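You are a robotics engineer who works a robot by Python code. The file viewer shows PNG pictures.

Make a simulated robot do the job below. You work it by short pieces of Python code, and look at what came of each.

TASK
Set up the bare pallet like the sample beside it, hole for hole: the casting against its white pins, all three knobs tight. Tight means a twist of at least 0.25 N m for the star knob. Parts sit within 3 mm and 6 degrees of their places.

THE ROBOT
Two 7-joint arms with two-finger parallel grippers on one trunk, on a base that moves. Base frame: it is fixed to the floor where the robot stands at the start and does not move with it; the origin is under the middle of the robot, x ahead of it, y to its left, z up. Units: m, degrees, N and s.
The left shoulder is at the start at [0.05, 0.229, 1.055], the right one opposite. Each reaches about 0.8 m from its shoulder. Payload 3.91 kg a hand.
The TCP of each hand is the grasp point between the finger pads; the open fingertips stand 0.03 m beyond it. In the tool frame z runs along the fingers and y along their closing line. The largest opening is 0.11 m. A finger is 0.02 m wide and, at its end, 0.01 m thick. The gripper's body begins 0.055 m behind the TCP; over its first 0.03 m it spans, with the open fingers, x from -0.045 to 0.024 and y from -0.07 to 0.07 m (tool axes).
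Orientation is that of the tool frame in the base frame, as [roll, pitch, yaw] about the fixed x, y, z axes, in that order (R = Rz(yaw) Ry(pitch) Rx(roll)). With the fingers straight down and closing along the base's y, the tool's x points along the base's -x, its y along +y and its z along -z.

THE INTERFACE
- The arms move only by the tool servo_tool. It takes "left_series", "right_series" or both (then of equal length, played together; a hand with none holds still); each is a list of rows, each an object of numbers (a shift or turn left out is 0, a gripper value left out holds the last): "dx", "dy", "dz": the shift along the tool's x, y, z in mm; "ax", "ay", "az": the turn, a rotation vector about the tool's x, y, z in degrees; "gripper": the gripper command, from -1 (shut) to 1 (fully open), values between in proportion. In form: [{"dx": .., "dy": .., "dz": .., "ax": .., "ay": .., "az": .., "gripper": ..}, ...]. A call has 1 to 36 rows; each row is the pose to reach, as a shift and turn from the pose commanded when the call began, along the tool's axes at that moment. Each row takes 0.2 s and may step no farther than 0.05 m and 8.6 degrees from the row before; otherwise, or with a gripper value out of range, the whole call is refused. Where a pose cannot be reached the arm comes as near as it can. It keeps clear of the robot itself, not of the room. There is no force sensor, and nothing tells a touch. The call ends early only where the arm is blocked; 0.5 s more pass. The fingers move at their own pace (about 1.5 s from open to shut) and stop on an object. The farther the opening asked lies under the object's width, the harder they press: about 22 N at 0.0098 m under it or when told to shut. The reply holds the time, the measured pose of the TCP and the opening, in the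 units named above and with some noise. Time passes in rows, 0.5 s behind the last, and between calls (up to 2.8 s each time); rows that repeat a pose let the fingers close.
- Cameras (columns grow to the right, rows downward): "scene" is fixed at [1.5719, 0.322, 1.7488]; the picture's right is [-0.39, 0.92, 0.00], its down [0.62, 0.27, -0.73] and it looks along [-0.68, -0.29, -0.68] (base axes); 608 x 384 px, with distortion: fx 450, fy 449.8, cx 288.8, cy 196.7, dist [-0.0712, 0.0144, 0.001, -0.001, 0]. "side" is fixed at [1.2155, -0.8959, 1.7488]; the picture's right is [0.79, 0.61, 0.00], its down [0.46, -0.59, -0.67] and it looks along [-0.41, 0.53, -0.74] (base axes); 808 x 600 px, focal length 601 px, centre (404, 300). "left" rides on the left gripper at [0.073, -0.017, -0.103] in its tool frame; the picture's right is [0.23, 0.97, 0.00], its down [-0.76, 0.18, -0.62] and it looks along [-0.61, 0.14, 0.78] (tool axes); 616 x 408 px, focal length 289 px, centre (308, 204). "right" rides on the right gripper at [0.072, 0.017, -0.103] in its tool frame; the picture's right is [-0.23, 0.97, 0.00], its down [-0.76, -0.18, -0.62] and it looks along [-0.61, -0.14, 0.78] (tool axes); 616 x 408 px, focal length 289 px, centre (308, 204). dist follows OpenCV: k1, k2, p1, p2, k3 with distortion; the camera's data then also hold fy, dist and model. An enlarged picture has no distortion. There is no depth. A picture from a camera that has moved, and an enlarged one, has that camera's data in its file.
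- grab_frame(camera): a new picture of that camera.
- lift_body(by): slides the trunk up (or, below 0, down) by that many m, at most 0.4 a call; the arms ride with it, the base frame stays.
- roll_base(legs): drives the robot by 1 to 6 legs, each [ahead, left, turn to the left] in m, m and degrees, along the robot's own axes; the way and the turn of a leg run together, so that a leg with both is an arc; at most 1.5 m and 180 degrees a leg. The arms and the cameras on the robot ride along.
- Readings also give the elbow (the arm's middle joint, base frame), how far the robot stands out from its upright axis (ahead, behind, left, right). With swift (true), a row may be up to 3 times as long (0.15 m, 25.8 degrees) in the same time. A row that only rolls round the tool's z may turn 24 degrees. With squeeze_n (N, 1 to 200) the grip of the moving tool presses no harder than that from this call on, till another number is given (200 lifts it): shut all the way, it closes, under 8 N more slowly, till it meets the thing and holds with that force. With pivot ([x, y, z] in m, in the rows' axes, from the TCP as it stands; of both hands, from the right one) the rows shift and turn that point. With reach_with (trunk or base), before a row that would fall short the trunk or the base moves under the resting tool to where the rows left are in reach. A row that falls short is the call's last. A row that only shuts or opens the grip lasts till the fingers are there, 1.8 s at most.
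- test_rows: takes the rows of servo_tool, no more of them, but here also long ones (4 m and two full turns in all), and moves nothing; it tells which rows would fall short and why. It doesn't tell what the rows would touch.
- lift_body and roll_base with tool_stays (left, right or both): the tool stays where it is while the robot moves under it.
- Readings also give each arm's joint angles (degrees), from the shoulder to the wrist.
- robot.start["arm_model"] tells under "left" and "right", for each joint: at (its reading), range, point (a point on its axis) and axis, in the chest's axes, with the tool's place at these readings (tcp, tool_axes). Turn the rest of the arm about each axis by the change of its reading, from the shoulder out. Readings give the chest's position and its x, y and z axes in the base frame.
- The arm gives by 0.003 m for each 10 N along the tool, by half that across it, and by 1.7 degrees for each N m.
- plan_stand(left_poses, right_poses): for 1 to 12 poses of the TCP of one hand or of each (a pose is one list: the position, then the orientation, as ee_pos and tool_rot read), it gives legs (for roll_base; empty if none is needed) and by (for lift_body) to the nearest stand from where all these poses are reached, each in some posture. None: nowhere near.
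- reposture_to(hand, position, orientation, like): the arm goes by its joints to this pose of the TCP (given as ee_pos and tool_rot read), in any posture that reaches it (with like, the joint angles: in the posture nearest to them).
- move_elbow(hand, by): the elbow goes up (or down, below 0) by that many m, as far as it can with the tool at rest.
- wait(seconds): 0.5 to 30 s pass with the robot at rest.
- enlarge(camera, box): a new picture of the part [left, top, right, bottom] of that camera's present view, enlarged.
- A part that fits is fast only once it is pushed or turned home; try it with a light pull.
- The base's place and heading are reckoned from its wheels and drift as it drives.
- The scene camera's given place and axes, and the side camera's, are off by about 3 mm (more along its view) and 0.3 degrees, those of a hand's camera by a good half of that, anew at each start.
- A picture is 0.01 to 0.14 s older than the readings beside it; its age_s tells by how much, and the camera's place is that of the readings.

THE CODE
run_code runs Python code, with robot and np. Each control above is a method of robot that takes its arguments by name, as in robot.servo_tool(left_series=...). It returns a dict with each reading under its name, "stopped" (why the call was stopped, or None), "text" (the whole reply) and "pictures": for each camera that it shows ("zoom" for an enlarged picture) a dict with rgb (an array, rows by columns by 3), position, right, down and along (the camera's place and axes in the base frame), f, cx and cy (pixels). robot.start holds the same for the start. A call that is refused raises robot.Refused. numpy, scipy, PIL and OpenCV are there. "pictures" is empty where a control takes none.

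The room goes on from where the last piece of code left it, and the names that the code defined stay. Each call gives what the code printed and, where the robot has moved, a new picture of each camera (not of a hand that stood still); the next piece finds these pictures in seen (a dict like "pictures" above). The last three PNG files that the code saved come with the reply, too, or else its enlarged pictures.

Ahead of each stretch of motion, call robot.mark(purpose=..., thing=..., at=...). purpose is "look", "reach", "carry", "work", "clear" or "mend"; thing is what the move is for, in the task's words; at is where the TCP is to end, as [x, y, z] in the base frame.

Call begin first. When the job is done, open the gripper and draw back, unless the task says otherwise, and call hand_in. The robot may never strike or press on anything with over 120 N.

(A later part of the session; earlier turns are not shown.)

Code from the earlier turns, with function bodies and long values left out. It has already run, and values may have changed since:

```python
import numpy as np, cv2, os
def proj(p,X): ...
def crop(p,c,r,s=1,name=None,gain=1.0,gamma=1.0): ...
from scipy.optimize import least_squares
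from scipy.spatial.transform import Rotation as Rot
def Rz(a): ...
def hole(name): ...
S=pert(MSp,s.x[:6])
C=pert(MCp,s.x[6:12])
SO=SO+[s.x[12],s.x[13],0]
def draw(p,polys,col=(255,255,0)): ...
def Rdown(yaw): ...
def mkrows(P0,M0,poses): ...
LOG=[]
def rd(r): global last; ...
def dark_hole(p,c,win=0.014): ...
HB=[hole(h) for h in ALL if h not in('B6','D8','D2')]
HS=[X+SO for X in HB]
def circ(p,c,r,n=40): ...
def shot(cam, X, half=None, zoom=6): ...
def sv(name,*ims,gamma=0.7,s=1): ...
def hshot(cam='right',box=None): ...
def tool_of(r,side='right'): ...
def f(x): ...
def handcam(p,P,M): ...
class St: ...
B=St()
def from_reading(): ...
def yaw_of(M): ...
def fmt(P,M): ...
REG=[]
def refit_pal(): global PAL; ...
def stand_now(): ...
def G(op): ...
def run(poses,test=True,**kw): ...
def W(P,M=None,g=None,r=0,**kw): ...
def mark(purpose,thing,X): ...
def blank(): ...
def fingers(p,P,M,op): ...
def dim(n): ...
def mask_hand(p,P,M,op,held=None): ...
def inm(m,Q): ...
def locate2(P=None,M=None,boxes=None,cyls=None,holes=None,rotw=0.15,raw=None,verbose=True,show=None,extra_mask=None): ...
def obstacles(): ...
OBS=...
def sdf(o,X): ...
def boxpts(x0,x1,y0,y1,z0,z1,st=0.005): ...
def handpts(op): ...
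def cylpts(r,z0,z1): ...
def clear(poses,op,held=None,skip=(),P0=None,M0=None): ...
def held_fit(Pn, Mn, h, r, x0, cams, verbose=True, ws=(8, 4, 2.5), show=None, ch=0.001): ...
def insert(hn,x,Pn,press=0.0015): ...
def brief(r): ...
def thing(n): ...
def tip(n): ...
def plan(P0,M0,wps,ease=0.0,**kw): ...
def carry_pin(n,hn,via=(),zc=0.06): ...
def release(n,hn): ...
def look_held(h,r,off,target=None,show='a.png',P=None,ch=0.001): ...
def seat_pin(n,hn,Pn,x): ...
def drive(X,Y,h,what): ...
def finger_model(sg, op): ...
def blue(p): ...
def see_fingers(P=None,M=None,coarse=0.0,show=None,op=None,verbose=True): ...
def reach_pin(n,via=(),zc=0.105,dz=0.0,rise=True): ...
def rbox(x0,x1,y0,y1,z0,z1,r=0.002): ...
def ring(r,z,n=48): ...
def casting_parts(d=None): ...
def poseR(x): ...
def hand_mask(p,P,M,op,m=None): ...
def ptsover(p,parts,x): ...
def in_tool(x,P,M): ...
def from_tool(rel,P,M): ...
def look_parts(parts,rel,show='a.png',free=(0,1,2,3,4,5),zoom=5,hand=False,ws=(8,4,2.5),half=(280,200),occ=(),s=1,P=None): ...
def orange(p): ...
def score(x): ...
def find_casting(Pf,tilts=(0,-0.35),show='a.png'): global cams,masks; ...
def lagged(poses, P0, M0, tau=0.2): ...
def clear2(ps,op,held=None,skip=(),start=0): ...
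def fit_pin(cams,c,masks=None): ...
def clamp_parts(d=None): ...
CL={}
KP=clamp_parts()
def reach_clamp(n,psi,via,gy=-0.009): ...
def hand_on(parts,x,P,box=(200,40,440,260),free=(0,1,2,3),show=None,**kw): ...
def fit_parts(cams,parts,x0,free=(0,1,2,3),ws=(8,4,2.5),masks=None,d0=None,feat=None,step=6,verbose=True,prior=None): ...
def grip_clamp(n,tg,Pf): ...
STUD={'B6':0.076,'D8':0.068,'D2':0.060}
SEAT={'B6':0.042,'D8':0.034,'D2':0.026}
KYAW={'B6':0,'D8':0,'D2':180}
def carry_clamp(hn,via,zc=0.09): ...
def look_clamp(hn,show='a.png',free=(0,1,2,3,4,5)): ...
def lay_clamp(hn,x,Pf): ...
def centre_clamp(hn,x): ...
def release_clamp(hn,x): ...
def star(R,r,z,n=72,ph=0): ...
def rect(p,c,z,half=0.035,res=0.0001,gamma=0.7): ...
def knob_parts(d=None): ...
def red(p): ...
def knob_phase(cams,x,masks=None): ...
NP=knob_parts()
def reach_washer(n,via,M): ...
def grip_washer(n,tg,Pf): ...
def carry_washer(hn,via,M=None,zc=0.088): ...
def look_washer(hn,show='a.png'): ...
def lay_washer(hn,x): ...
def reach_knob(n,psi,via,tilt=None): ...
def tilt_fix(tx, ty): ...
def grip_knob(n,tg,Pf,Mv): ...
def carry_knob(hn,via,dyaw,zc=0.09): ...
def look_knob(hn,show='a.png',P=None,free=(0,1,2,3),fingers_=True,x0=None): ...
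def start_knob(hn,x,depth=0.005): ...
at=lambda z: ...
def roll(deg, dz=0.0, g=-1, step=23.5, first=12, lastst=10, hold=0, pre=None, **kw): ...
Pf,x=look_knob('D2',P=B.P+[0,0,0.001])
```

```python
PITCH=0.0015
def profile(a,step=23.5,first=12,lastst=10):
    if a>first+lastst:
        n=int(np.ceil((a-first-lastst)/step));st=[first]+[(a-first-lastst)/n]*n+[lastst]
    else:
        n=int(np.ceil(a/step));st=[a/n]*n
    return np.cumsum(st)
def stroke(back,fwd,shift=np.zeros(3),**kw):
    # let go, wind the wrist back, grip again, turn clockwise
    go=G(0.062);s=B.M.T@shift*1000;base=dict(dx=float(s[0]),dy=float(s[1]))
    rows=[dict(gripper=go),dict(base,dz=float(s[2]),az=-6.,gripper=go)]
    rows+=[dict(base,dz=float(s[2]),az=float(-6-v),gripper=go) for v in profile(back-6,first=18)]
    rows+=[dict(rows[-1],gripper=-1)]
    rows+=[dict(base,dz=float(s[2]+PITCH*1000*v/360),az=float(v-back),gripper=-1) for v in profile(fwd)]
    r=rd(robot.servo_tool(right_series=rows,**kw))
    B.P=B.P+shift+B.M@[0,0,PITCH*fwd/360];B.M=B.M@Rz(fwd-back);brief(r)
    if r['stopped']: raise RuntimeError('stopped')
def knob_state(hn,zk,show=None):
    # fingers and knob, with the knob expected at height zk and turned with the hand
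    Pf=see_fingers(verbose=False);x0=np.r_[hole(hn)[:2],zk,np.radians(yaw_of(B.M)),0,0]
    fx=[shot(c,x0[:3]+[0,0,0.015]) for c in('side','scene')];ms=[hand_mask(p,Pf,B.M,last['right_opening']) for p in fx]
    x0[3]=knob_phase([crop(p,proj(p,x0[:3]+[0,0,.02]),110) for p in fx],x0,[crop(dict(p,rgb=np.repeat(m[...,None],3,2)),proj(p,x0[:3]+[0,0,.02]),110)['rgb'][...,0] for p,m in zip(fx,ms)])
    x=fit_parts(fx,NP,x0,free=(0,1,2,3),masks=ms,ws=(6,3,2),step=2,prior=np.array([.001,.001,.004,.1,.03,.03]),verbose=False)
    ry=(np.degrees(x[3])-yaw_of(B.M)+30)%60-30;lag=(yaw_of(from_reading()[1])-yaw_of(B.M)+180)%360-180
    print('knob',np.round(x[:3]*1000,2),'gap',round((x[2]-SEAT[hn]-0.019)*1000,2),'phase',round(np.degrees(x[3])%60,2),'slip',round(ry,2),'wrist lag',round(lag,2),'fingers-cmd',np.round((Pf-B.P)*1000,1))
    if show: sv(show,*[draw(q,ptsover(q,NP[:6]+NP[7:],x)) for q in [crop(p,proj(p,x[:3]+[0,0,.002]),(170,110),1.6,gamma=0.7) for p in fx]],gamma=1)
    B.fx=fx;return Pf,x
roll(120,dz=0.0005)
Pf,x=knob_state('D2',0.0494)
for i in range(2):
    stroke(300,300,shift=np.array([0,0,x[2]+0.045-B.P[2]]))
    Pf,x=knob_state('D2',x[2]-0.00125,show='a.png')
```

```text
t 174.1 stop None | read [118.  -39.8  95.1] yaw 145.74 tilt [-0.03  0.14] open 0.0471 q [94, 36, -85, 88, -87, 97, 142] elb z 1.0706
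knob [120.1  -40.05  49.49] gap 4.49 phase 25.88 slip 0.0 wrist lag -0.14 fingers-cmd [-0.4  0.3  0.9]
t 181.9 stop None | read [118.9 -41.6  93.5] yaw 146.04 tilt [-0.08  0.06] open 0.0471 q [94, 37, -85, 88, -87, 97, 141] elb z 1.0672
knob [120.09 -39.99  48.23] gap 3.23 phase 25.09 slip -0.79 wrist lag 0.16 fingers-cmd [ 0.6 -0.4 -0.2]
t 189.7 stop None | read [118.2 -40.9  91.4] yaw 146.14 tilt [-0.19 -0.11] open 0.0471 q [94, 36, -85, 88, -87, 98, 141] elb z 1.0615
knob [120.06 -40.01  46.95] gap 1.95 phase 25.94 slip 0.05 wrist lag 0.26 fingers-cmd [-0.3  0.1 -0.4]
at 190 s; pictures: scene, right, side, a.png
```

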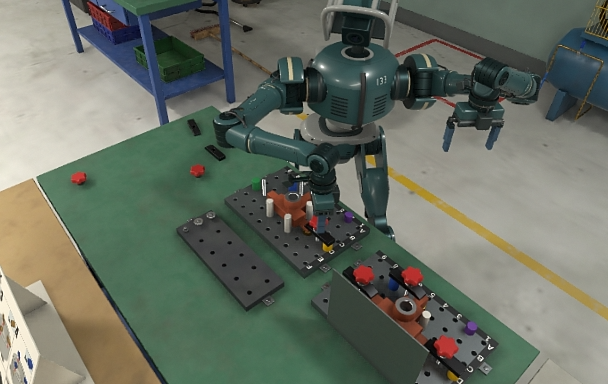

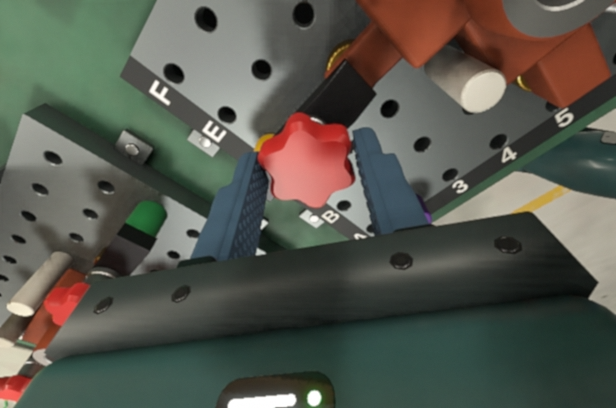

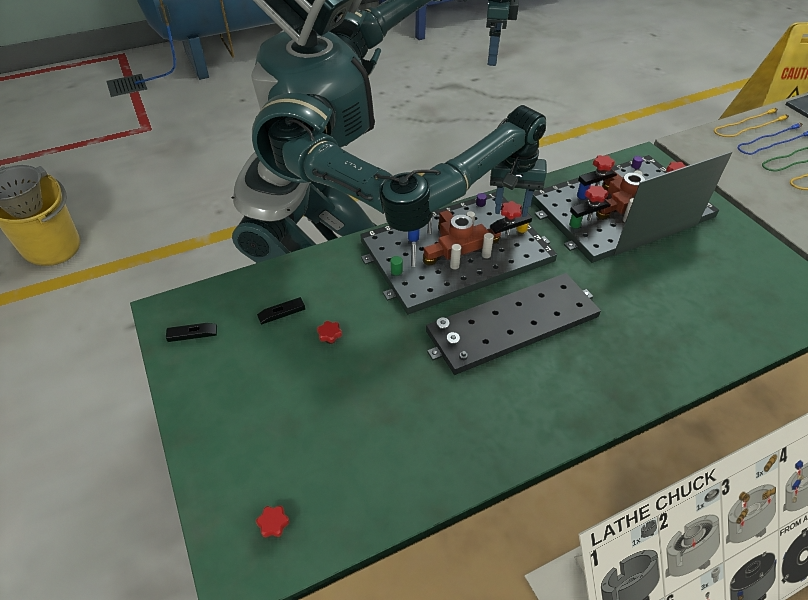

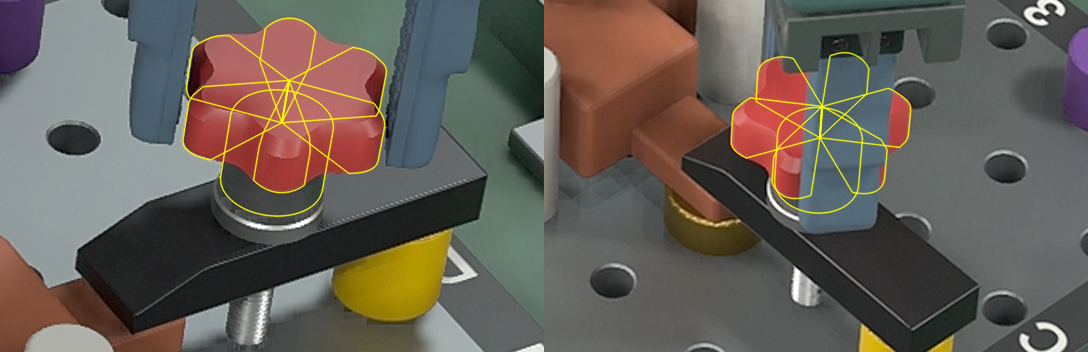

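```python
for hn in('B6','D8'):
    c=hole(hn)+SO+[0,0,SEAT[hn]+0.019];cs=[crop(p,proj(p,c+[0,0,.02]),110) for p in(S,C)];x0=np.r_[c,0,0,0];x0[3]=knob_phase(cs,x0)
    y=fit_parts(cs,NP[:7],x0,ws=(5,3,2),step=2,verbose=False,feat=red);print(hn,np.round((y[:3]-c)*1000,2))
    y=fit_parts(cs,NP[:7],y,ws=(3,2),step=2,verbose=False);print(hn,np.round((y[:3]-c)*1000,2))
    c=hole(hn)+SO+[0,0,SEAT[hn]];cs=[crop(p,proj(p,c),200) for p in(S,C)]
    ms=[np.zeros(p['rgb'].shape[:2],np.uint8) for p in cs]
    for p,m in zip(cs,ms):
        for h2 in('B6','D8'): cv2.fillConvexPoly(m,cv2.convexHull(proj(p,hole(h2)+SO+[0,0,SEAT[h2]+.014]+np.vstack([ring(.014,0),ring(.026,.022),ring(.026,.037)])).astype(np.int32)),1)
    y=fit_parts(cs,KP,np.r_[c,0,0,0],masks=ms,ws=(4,3,2),step=3,verbose=False);print(hn,'clamp',np.round((y[:3]-c)*1000,2),np.degrees(y[3]).round(2))
```

```text
B6 [0.18 0.02 0.24]
B6 [ 0.12 -0.04  0.43]
B6 clamp [-0.06 -0.01  0.38] -0.01
D8 [ 0.18 -0.05  0.26]
D8 [ 0.1  -0.04  0.41]
D8 clamp [-0.05  0.02  0.37] 0.0
at 190 s; pictures: none, as the robot has not moved
```

```python
stroke(300,300,shift=np.array([0,0,x[2]+0.045-B.P[2]]))
Pf,x=knob_state('D2',x[2]-0.00125)
def clamp_state(hn,fx=None,op=None,verbose=True):
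    c=hole(hn)+[0,0,SEAT[hn]];fx=fx or [shot(cm,c) for cm in('side','scene')]
    ms=[hand_mask(p,B.P,B.M,last['right_opening']) for p in fx]
    for p,m in zip(fx,ms): cv2.fillConvexPoly(m,cv2.convexHull(proj(p,c+[0,0,.014]+np.vstack([ring(.014,0),ring(.026,.022),ring(.026,.038)])).astype(np.int32)),1)
    y=fit_parts(fx,KP,np.r_[c,np.radians(KYAW[hn]),0,0],masks=ms,ws=(8,4,2),step=3,verbose=False)
    if verbose: print(hn,'clamp off',np.round((y[:3]-c)*1000,2),'yaw off',round(np.degrees(y[3])-KYAW[hn],2))
    return y
clamp_state('D2',B.fx)
if abs(x[2]-0.0457)<0.0004:
    stroke(300,120,shift=np.array([0,0,x[2]+0.045-B.P[2]]))
    Pf,x=knob_state('D2',x[2]-0.0005,show='a.png');clamp_state('D2',B.fx)
```

```text
t 197.3 stop None | read [119.5 -39.5  91.1] yaw 145.94 tilt [-0.14 -0.03] open 0.0471 q [93, 36, -84, 88, -88, 98, 141] elb z 1.0618
knob [120.07 -40.03  45.75] gap 0.75 phase 25.77 slip -0.11 wrist lag 0.06 fingers-cmd [ 0.5  0.1 -0.4]
D2 clamp off [-0.3  -0.75  0.08] yaw off 0.0
t 203.3 stop None | read [117.6 -38.9  91.4] yaw -34.06 tilt [-0.11 -0.17] open 0.0471 q [92, 36, -82, 88, -89, 99, -38] elb z 1.0521
knob [120.1  -40.03  45.28] gap 0.28 phase 25.47 slip -0.41 wrist lag 0.06 fingers-cmd [-0.3  0.5 -0.3]
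D2 clamp off [-0.31 -0.77  0.04] yaw off 0.0
at 203 s; pictures: scene, right, side, a.png
```

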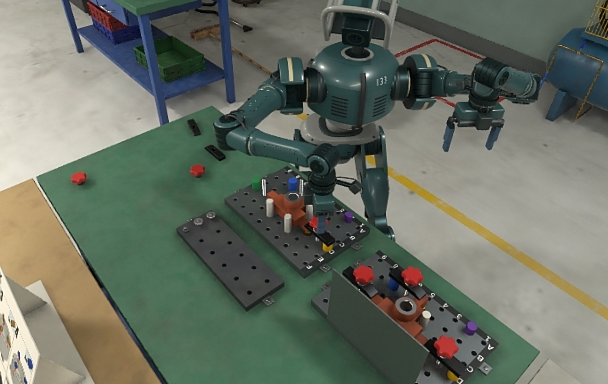

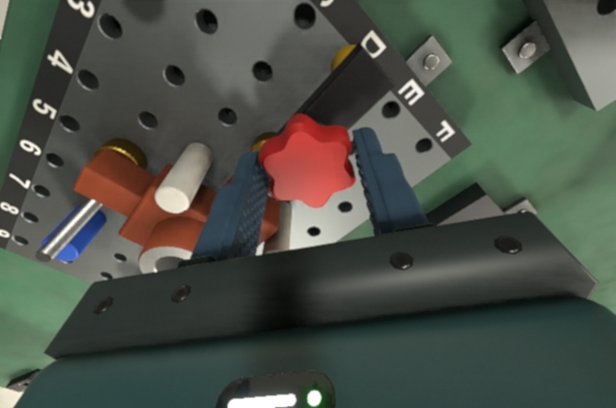

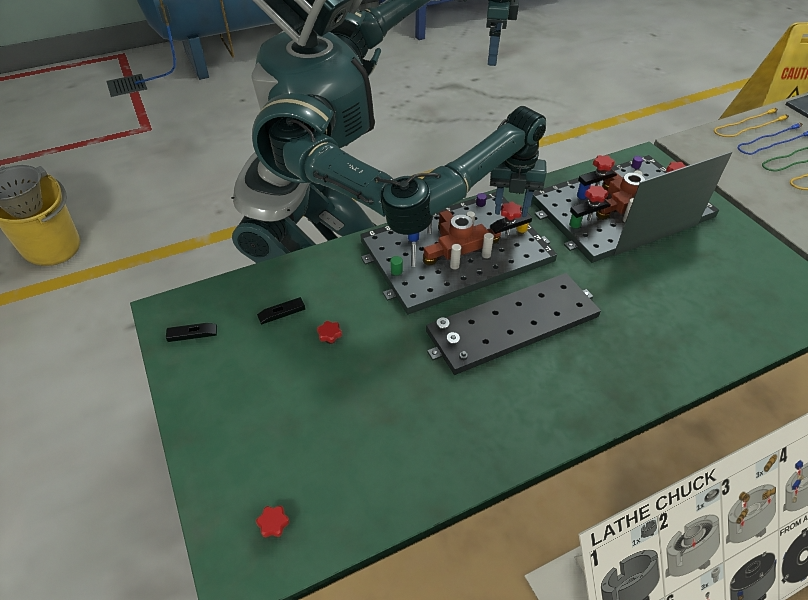

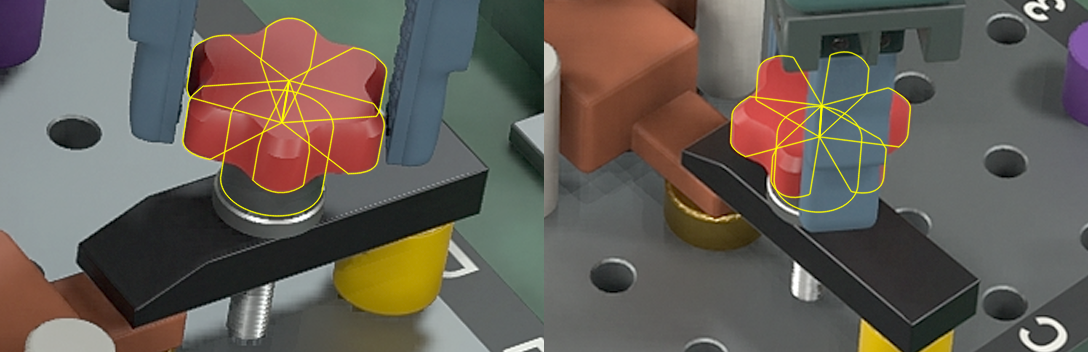

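```python
def snug(hn,deg,zk):
    roll(deg,dz=PITCH*deg/360*0.5,step=10,first=8,lastst=3,hold=1)
    Pf,x=knob_state(hn,zk,show='a.png');y=clamp_state(hn,B.fx)
    ry=(np.degrees(x[3])-yaw_of(B.M)+30)%60-30;lag=(yaw_of(from_reading()[1])-yaw_of(B.M)+180)%360-180
    return x,ry,lag
for i in range(3):
    x,ry,lag=snug('D2',45,x[2]-0.0002)
    if ry>1.5 or lag>0.5: break
```

```text
t 204.9 stop None | read [117.9 -38.8  91.2] yaw -78.86 tilt [-0.2  -0.04] open 0.0471 q [92, 36, -82, 88, -89, 99, 6] elb z 1.0574
knob [120.27 -40.07  44.58] gap -0.42 phase 40.38 slip -0.5 wrist lag 0.26 fingers-cmd [-0.6  0.5 -0.4]
D2 clamp off [-0.2  -0.79  0.18] yaw off 0.0
t 206.5 stop None | read [118.4 -40.4  89.3] yaw -124.26 tilt [-0.17  0.11] open 0.0471 q [92, 36, -83, 88, -88, 98, 52] elb z 1.0564
knob [119.98 -39.97  44.74] gap -0.26 phase 55.34 slip -0.54 wrist lag -0.14 fingers-cmd [0.7 1.  0.2]
D2 clamp off [-0.25 -0.84  0.11] yaw off 0.0
t 208.0 stop None | read [118.6 -40.8  89.2] yaw -168.66 tilt [-0.06  0.29] open 0.0471 q [92, 36, -83, 88, -88, 98, 96] elb z 1.057
knob [119.98 -40.35  44.04] gap -0.96 phase 11.15 slip 0.27 wrist lag 0.46 fingers-cmd [1.1 0.1 0.2]
D2 clamp off [-0.24 -0.84  0.03] yaw off -0.0
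at 208 s; pictures: scene, right, side, a.png
```

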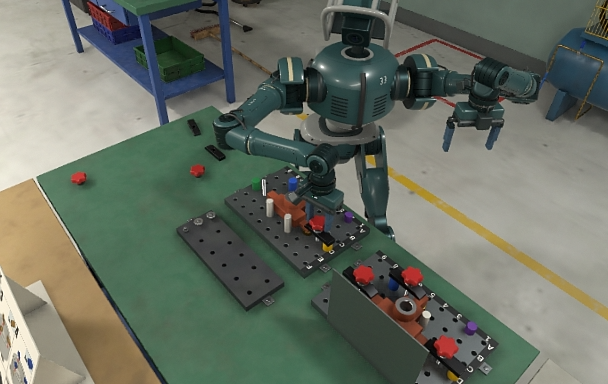

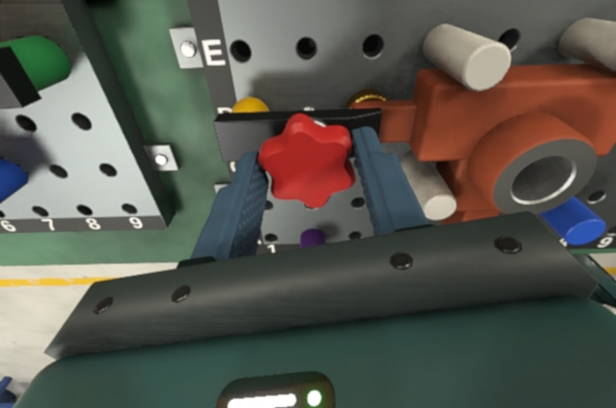

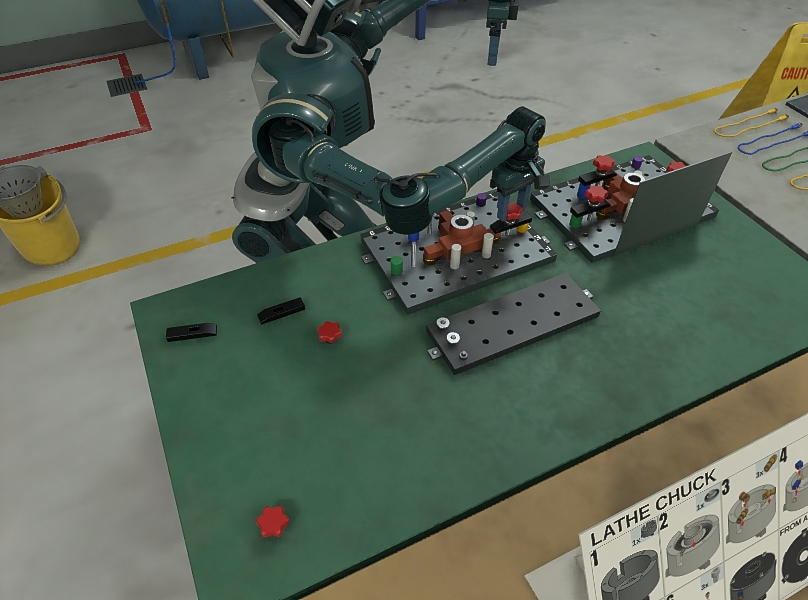

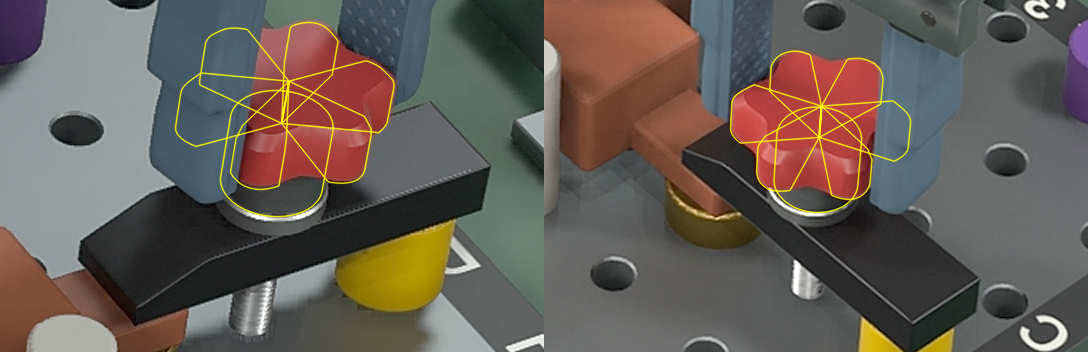

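```python
def twist(Pf):
    Pn,Mn=locate2(P=Pf,M=B.M,rotw=2.0,cyls=[],boxes=[[0,0,240,159],[180,0,420,159],[376,40,616,199],[40,110,280,269]],verbose=False)
    lagc=(yaw_of(Mn)-yaw_of(B.M)+180)%360-180
    hc=handcam(hshot('right',[230,80,390,240]),np.zeros(3),Rdown(0));m=mask_hand(hc,np.zeros(3),Rdown(0),last['right_opening'])
    x0=np.array([0,0,-0.045,0,0,0]);x0[3]=knob_phase([hc],x0,[m]);y=fit_parts([hc],NP[:7],x0,masks=[m],ws=(8,4,2),step=3,verbose=False,feat=red)
    sl=(np.degrees(y[3])+30)%60-30
    print('   camera lag',round(lagc,2),'knob in the grip',round(sl,2));return lagc,sl
twist(Pf)
for i in range(3):
    x,ry,lag=snug('D2',15,0.0445);lagc,sl=twist(B.P)
    if ry>3 or lag>1.0: break
```

```text
camera lag 1.0 knob in the grip -0.8
t 208.8 stop None | read [118.6 -40.9  89.1] yaw 177.04 tilt [0.12 0.29] open 0.0471 q [92, 36, -83, 88, -88, 98, 110] elb z 1.057
knob [120.15 -40.14  44.39] gap -0.61 phase 55.89 slip 0.01 wrist lag 1.16 fingers-cmd [ 0.8 -0.1  0.1]
D2 clamp off [-0.2  -0.84  0.03] yaw off 0.0
   camera lag 0.03 knob in the grip -0.82
at 209 s; pictures: scene, right, side, a.png
```

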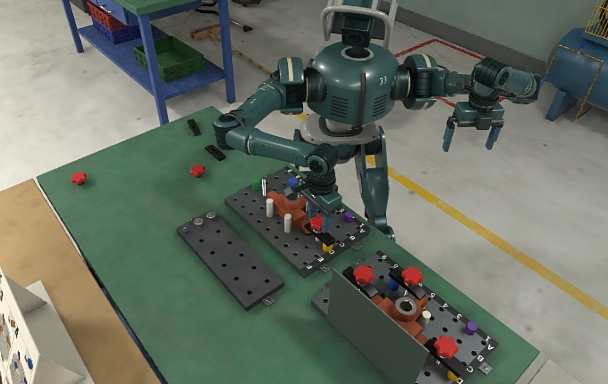

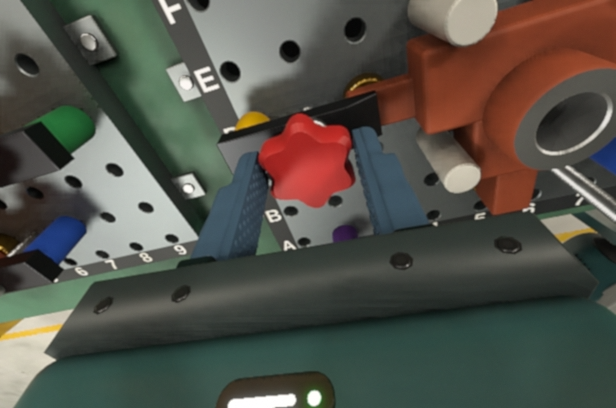

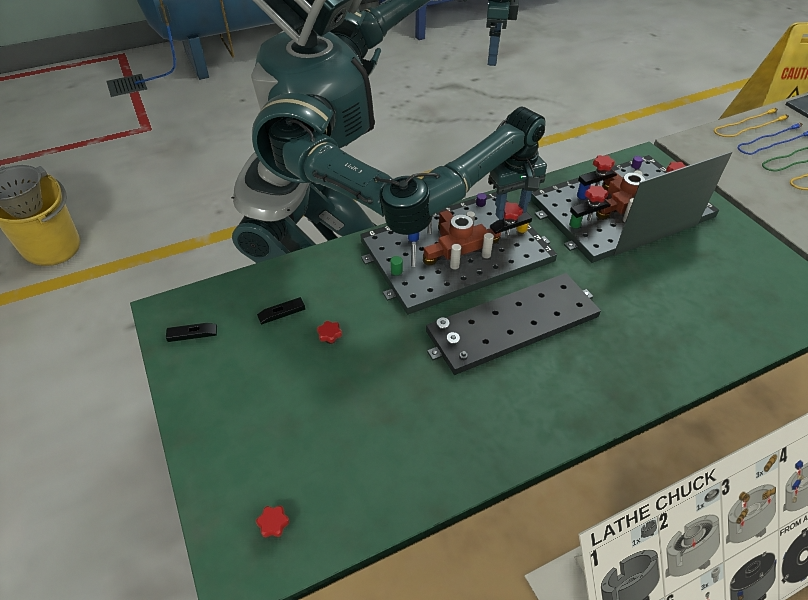

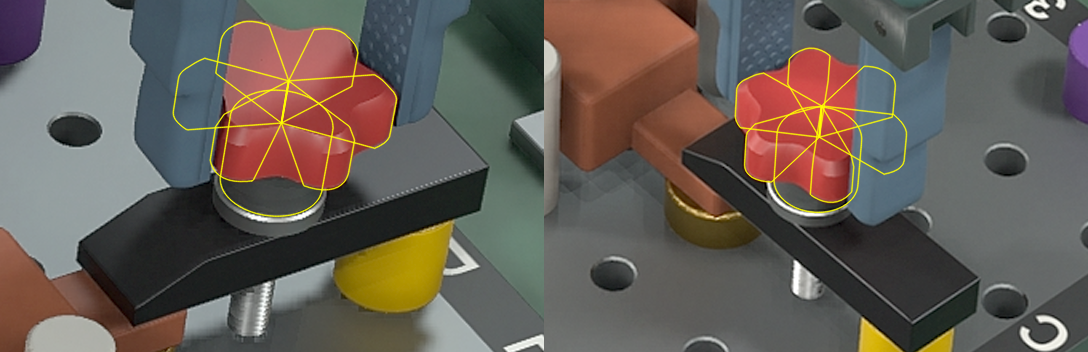

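```python
def cam_yaw(P,verbose=True):
    raw=[hshot('right',b) for b in([0,0,240,159],[180,0,420,159],[376,60,616,219],[40,110,280,269])]
    M=B.M.copy();holes=[X for X in HB+HS]
    ps=[handcam(h,P,M) for h in raw];obs_=[]
    for p in ps:
        m=mask_hand(p,P,M,last['right_opening'])
        for X in holes:
            if (X-p['position'])@p['along']<0.03 or not inm(m,circ(p,X,0.0075,8)).all(): continue
            c=dark_hole(p,X,0.012)
            if c is not None and np.linalg.norm(c-X)<0.006: obs_.append((p,X,proj(p,c)))
    def pose(v): return P+v[:3]*.001,Rot.from_rotvec(v[3:],degrees=True).as_matrix()@M
    def f(v):
        Pn,Mn=pose(v);return np.concatenate([(proj(handcam(p,Pn,Mn),X)-uv)/0.4 for p,X,uv in obs_]+[v[:3]/1.5,v[3:5]/0.2,v[5:]/3])
    s=least_squares(f,np.zeros(6),loss='soft_l1');sd=np.sqrt(np.diag(np.linalg.inv(s.jac.T@s.jac)))
    if verbose: print('   holes',len(obs_),'camera lag',s.x[5].round(2),'+-',sd[5].round(2),'shift',s.x[:3].round(1),'tilt',s.x[3:5].round(2))
    return s.x[5]
cam_yaw(B.P);blank()
print([(l['time_s'],l['right_tool_rot'][2],l['right_joint angles'][6]) for l in LOG[-7:]])
```

```text
holes 9 camera lag 0.6 +- 0.03 shift [-0.2  0.1  1.7] tilt [ 0.1  -0.05]
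[(189.7, -60.6, 141.2), (197.3, -60.8, 141.4), (203.3, 119.2, -38.5), (204.9, 74.4, 6.2), (206.5, 29.0, 51.5), (208.0, -15.4, 96.0), (208.8, -29.7, 110.5)]
at 209 s; pictures: z.png
```

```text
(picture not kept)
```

```python
roll(10,step=5,first=4,lastst=2,hold=1)
Pf,x=knob_state('D2',0.0444);l1=cam_yaw(B.P);twist(B.P);r1=last['right_tool_rot'][2]
mark('clear','star knob',B.P+[0,0,0.03])
g=G(0.064)
run([(B.P,B.M,g),(B.P+[0,0,0.002],B.M,g)],test=False)
l0=cam_yaw(B.P);print('spring-back',round(l1-l0,2),'deg; by the readings',round(r1-last['right_tool_rot'][2],2),'-> N m',round((l1-l0)/1.7,2))
Pf,x2=knob_state('D2',0.0444,show='a.png');clamp_state('D2',B.fx)
```

```text
t 209.7 stop None | read [118.3 -41.   89.1] yaw 167.34 tilt [0.16 0.27] open 0.0471 q [93, 37, -84, 89, -88, 97, 120] elb z 1.0611
knob [119.38 -40.98  43.03] gap -1.97 phase 47.81 slip 1.93 wrist lag 1.46 fingers-cmd [0.1 0.5 0. ]
   holes 11 camera lag 0.99 +- 0.03 shift [-0.9 -0.1  1.7] tilt [ 0.14 -0.44]
   camera lag 1.03 knob in the grip 0.21
t 210.7 stop None | read [118.  -39.6  92.2] yaw 166.24 tilt [0.24 0.15] open 0.064 q [93, 36, -84, 89, -88, 98, 121] elb z 1.0643
   holes 11 camera lag -0.12 +- 0.02 shift [-1.5  0.4  1.3] tilt [ 0.24 -0.36]
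spring-back 1.11 deg; by the readings 1.1 -> N m 0.65
knob [120.1  -40.08  44.46] gap -0.54 phase 47.14 slip 1.26 wrist lag 0.36 fingers-cmd [ 0.4  0.2 -0. ]
D2 clamp off [-0.21 -0.82 -0.03] yaw off 0.0
at 211 s; pictures: scene, right, side, a.png
```

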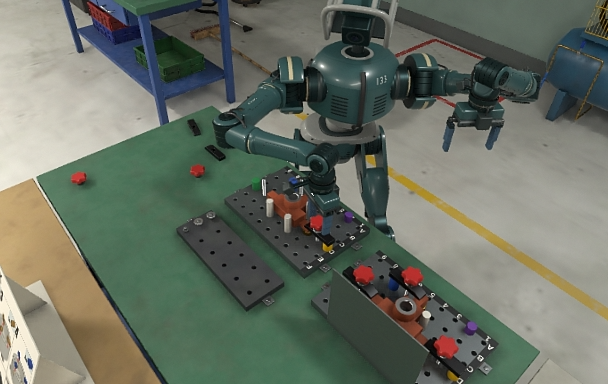

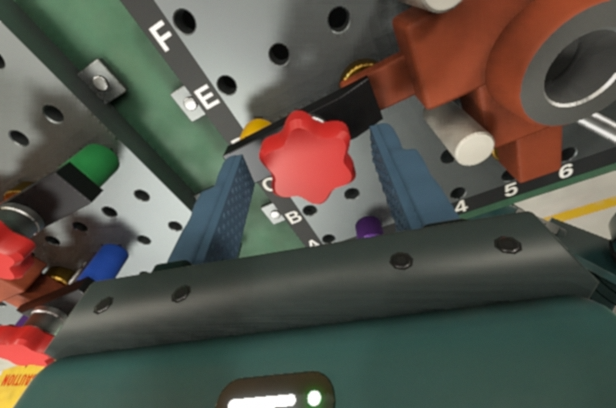

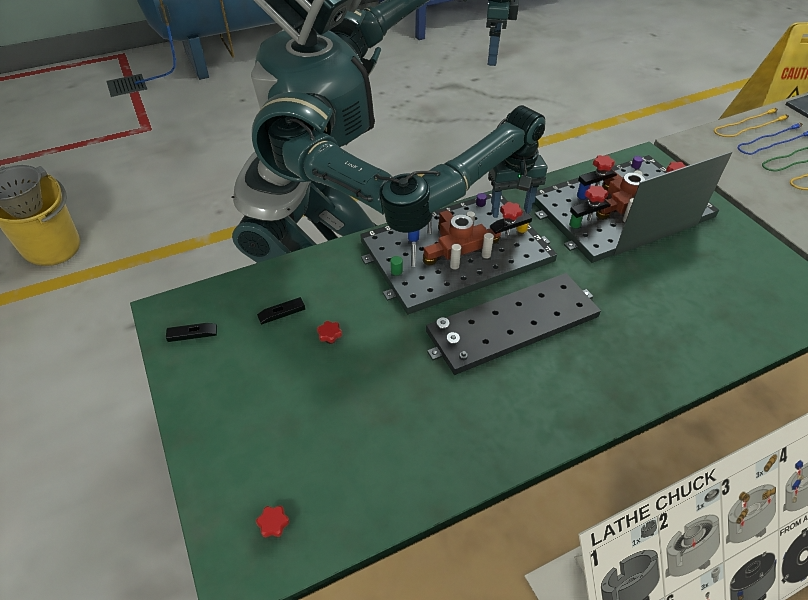

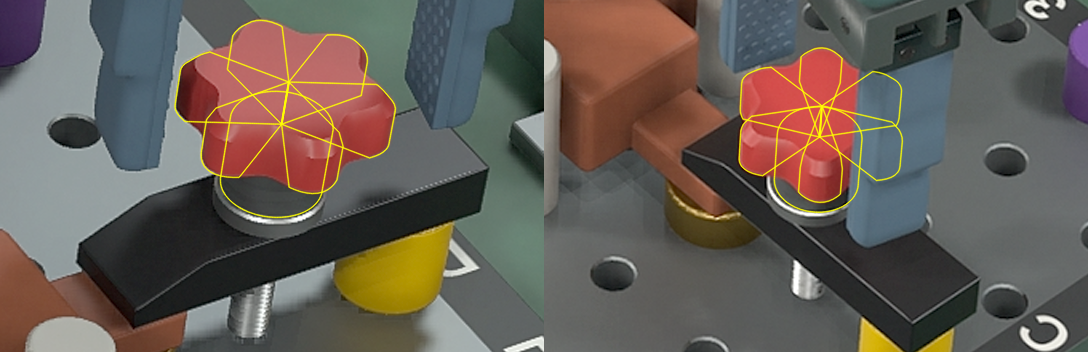

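```python
OBS['kD2']=('c',[.12,-.04,.0752,.045,.025])
Pf=see_fingers();REG.append((tool_of(last),(Pf,B.M)));refit_pal();print(stand_now());blank()
def tr(lst):
    ps=[(np.array(P,float),Rdown(y)) for P,y in lst];print(robot.test_rows(right_series=mkrows(B.P,B.M,ps))['text'][:420])
tr([([.12,-.04,.15],-194),([.16,-.3,.14],-230),([.108,-.576,.08],-270),([.108,-.576,.0105],-270),([.108,-.576,.1],-270),([.15,-.4,.13],-180),([.12,-.289,.12],-90),([.12,-.289,.066],-90)])
tr([([.12,-.04,.15],-194),([.2,-.4,.14],-150),([.2,-.6,.1],-120),([.084,-.761,.08],-105.6),([.084,-.761,.0105],-105.6)])
```

```text
fingers [120.38 -39.84  91.92] d [ 0.38  0.16 -0.02] op 66.1 res 0.3 [40, 37, 37, 42]
(array([-0.315, -0.357,  0.225]), np.float64(55.2), array([-0.098, -0.447,  0.225]))
right hand would fall short: row 3, 4, 5 (row 3: joint 2, 6 at its end (1 is at the shoulder); short by 0.02 m and 3.0 degrees; another posture of the arm reaches the last pose; with reach_with the robot looks for a place from which the rows are in reach)
right hand would fall short: row 4, 5 (row 4: joint 2, 6 at its end (1 is at the shoulder); short by 0.147 m and 10.0 degrees; another posture of the arm reaches the last pose; with reach_with the robot looks for a place from which the rows are in reach)
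at 211 s; pictures: scene, side, z.png
```

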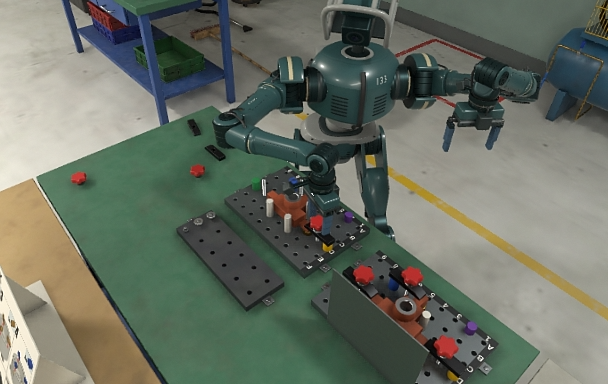

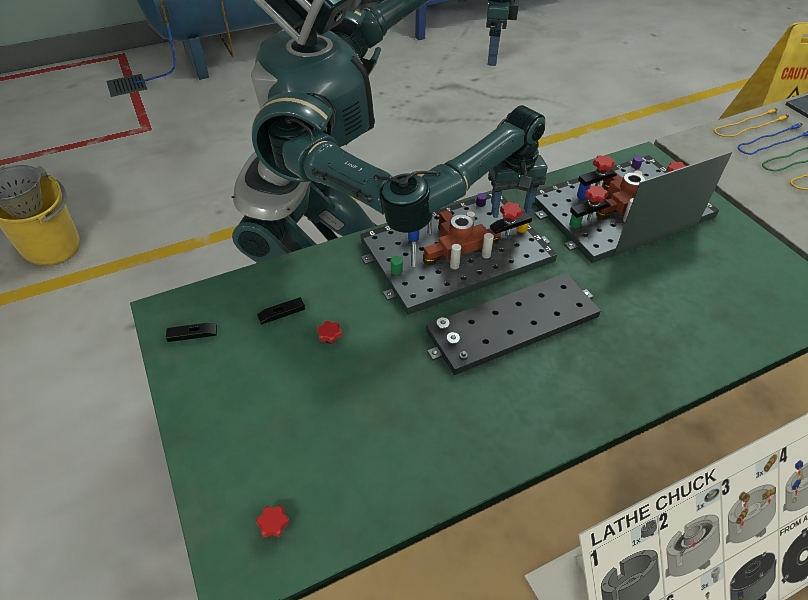

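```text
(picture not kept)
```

```python
top=np.r_[B.P[:2],0.145];mark('clear','star knob',top)
run(plan(B.P,B.M,[W(top,g=G(0.064))],v0=0.012,v1=0.012),test=False)
drive(-0.316,-0.357,28,('reach','clamp'))
Pn=see_fingers(coarse=0.012,show='a.png');B.P=Pn.copy();REG.append((tool_of(last),(Pn,B.M)));refit_pal();print(stand_now(),fmt(B.P,B.M))
Ph,Mh=locate2(P=Pn,M=B.M,rotw=0.5,cyls=[])
cam_yaw(Pn)
```

```text
t 211.7 stop None | read [118.3 -40.3 145.8] yaw 166.09 tilt [0.24 0.15] open 0.064 q [98, 35, -81, 86, -85, 103, 121] elb z 1.0879
t 213.5 stop None | read [ 213.1 -275.9  145. ] yaw 138.69 tilt [0.2  0.23] open 0.064 q [98, 35, -81, 86, -85, 103, 121] elb z 1.0866
(array([-0.317, -0.357,  0.226]), np.float64(27.6), array([-0.166, -0.537,  0.226]))
fingers [ 213.41 -272.52  144.62] d [ 0.29  3.38 -0.42] op 65.7 res 0.31 [31, 30, 42]
(array([-0.316, -0.353,  0.225]), np.float64(27.6), array([-0.166, -0.533,  0.225])) [ 213.4 -272.5  144.6] yaw 138.69 tilt [0. 0.]
holes 12 cyl 0 res 0.62 | seen [ 212.8 -272.5  145.5] yaw 138.94 tilt [0.26 0.37] d [-0.65  0.05  0.86]
   holes 9 camera lag 0.25 +- 0.04 shift [-1.   0.7  1.7] tilt [ 0.09 -0.27]
at 214 s; pictures: scene, right, left, side, a.png
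```

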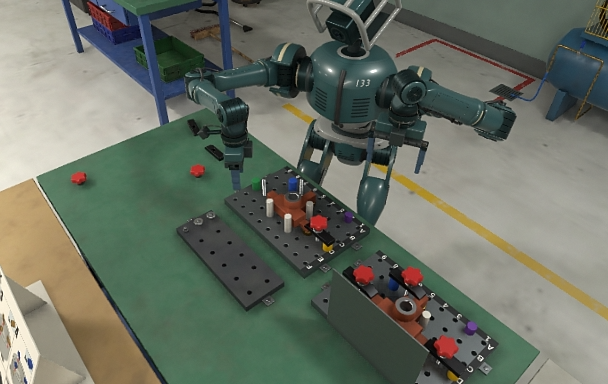

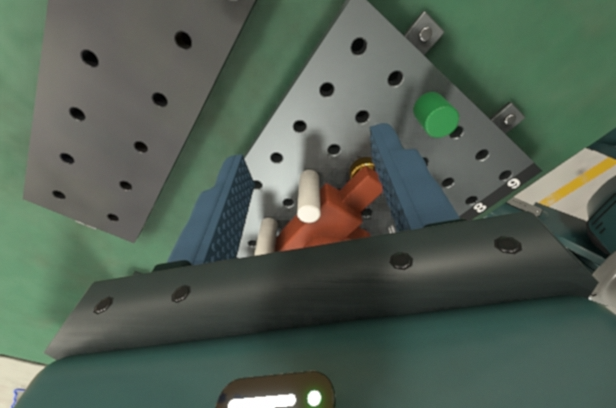

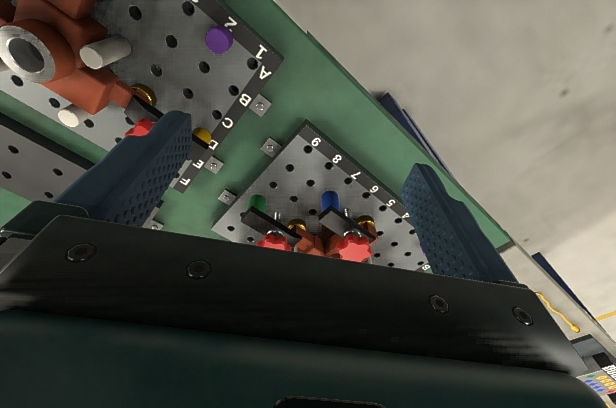

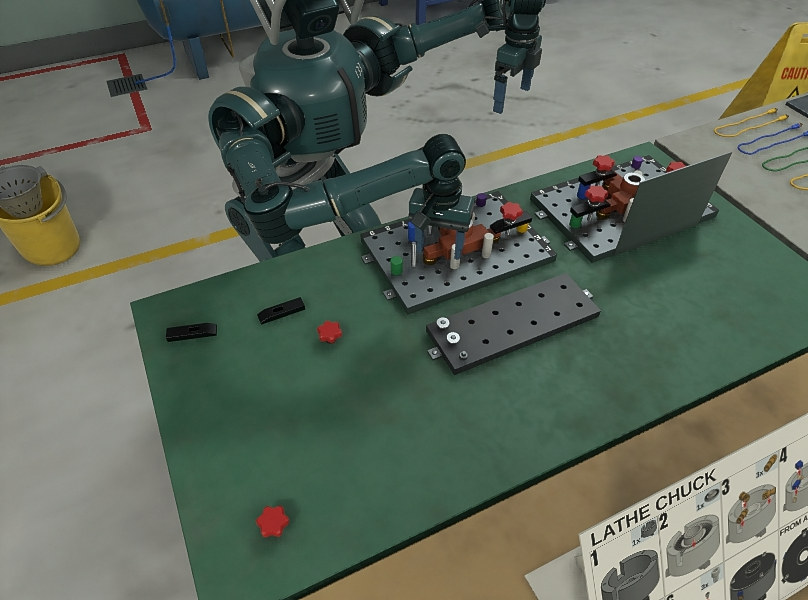

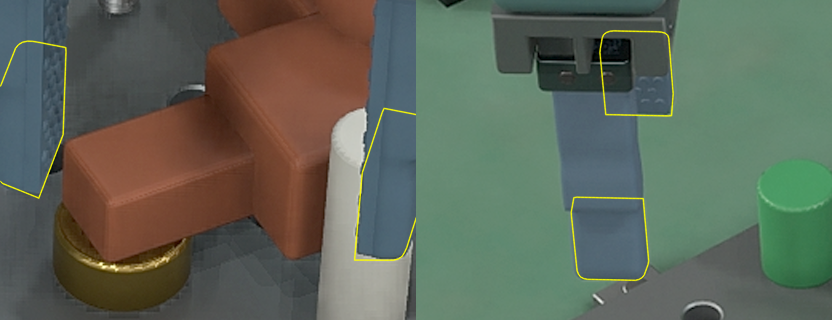

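```python
B.M=Rz(0.25)@B.M
tg=reach_clamp('B',np.degrees(CL['B'][3])+270,[([0.17,-0.42,0.125],Rdown(115))])
Pf=see_fingers(coarse=0.004);REG.append((tool_of(last),(Pf,B.M)))
y=hand_on(KP,CL['B'],Pf,free=(0,1,2,3));print(np.round((y[:3]-CL['B'][:3])*1000,2))
assert np.abs(y[:3]-CL['B'][:3]).max()<0.0015
grip_clamp('B',tg,Pf)
B.dyaw=-np.degrees(CL['B'][3])
carry_clamp('B6',[((0.125,-0.46),0.4),((0.085,-0.32),0.85)],zc=0.10)
Pf,x=look_clamp('B6',free=(0,1,2,3))
```

```text
13
clearance [('clampB', 9.0), ('k1', 61.0), ('sD8', 73.4), ('D9', 82.2)]
clearance [('clampB', 8.6), ('k1', 60.2), ('sD8', 73.8), ('D9', 82.1)]
t 216.6 stop None | read [ 108.1 -575.3   13.3] yaw 89.99 tilt [0.4 0.2] open 0.0442 q [84, 101, -89, 134, -93, 85, 150] elb z 1.0471
fingers [ 109.39 -575.85   14.37] d [ 1.55  0.15 -0.13] op 45.7 res 0.26 [32, 38, 51]
pose [ 108.42 -584.58  -28.51] deg [-179.43    0.      0.  ] res 0.73 [185]
[ 0.57  0.42 -6.51]
Traceback (most recent call last):
  File "code83", line 6, in <module>
    assert np.abs(y[:3]-CL['B'][:3]).max()<0.0015
           ^^^^^^^^^^^^^^^^^^^^^^^^^^^^^^^^^^^^^^
AssertionError
at 217 s; pictures: scene, right, side, 597_zoom.png, 598_zoom.png, 599_zoom.png
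```

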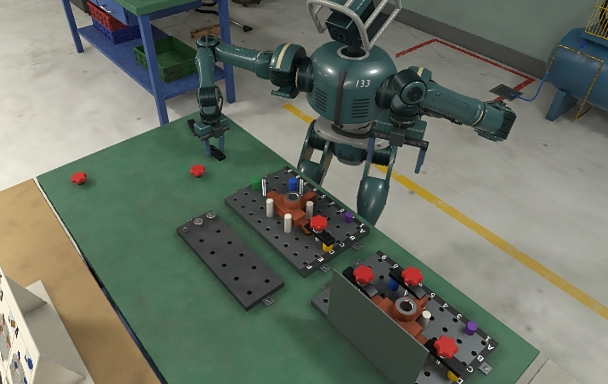

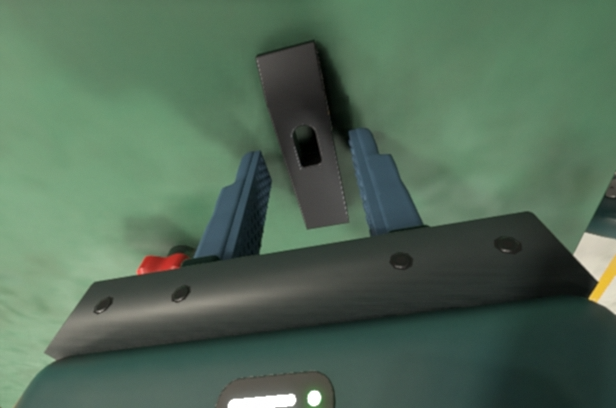

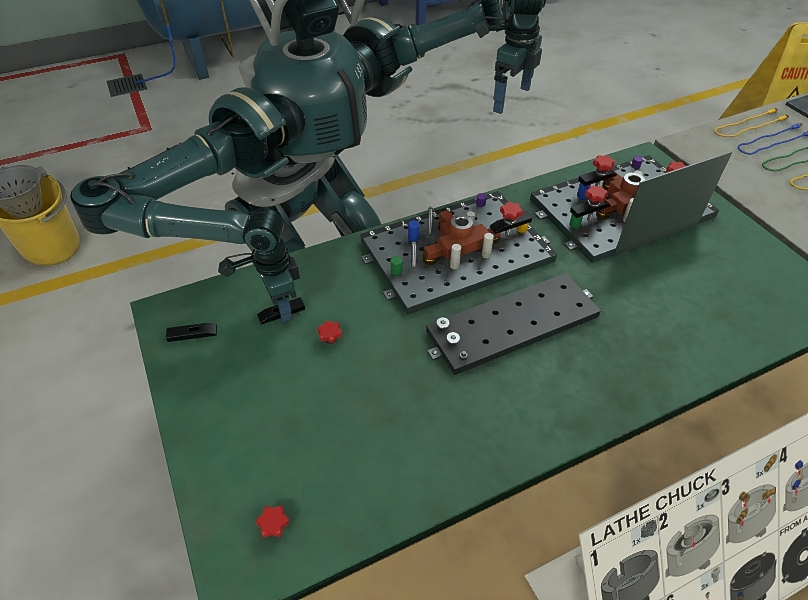

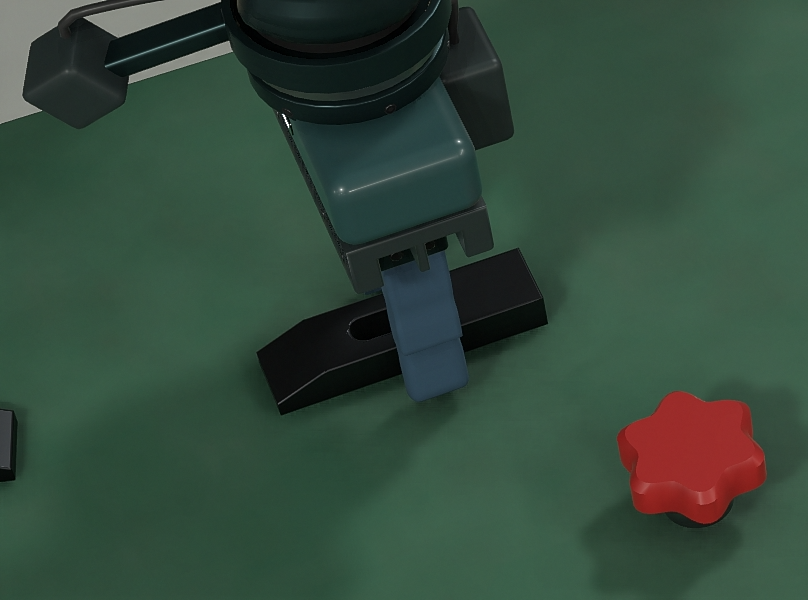

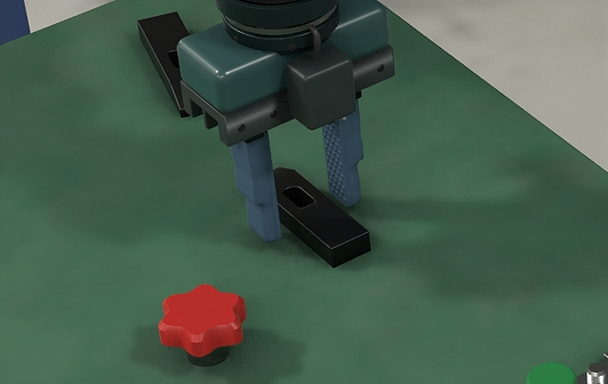

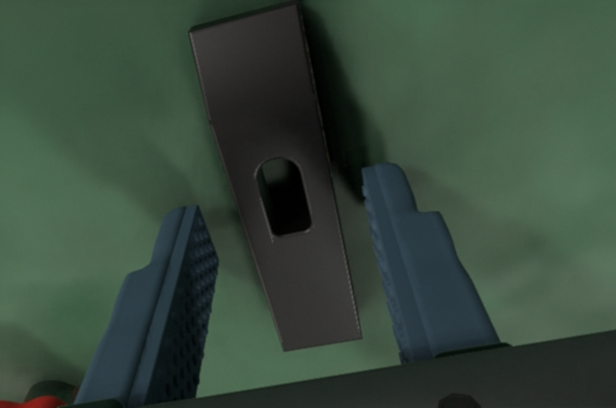

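```python
grip_clamp('B',tg,Pf)
B.dyaw=-np.degrees(CL['B'][3])
carry_clamp('B6',[((0.125,-0.46),0.4),((0.085,-0.32),0.85)],zc=0.10)
Pf,x=look_clamp('B6',free=(0,1,2,3))
```

```text
t 217.7 stop None | read [ 106.9 -576.4    9.9] yaw 89.99 tilt [0.4 0.2] open 0.0259 q [84, 101, -90, 134, -94, 84, 150] elb z 1.0497
28
clearance [('sB6', 7.2), ('cboss', 31.3), ('sD8', 32.0), ('cstem', 37.9)]
clearance [('sB6', 7.2), ('cboss', 31.2), ('sD8', 32.0), ('cstem', 38.0)]
t 223.6 stop None | read [  40.6 -207.7  113.7] yaw -90.31 tilt [0.1 0.3] open 0.0259 q [96, 23, -82, 108, -82, 98, 24] elb z 1.0813
fingers [  39.08 -209.53  115.16] d [-0.92 -0.53  0.66] op 28.4 res 0.35 [22, 39, 37, 42]
pose [  39.25 -199.91   83.01] deg [0. 0. 0.] res 0.41 [65, 39]
in tool [ 9.61  0.17 32.15] [ 9.  -0.  32.5]
at 224 s; pictures: scene, right, side, a.png
```

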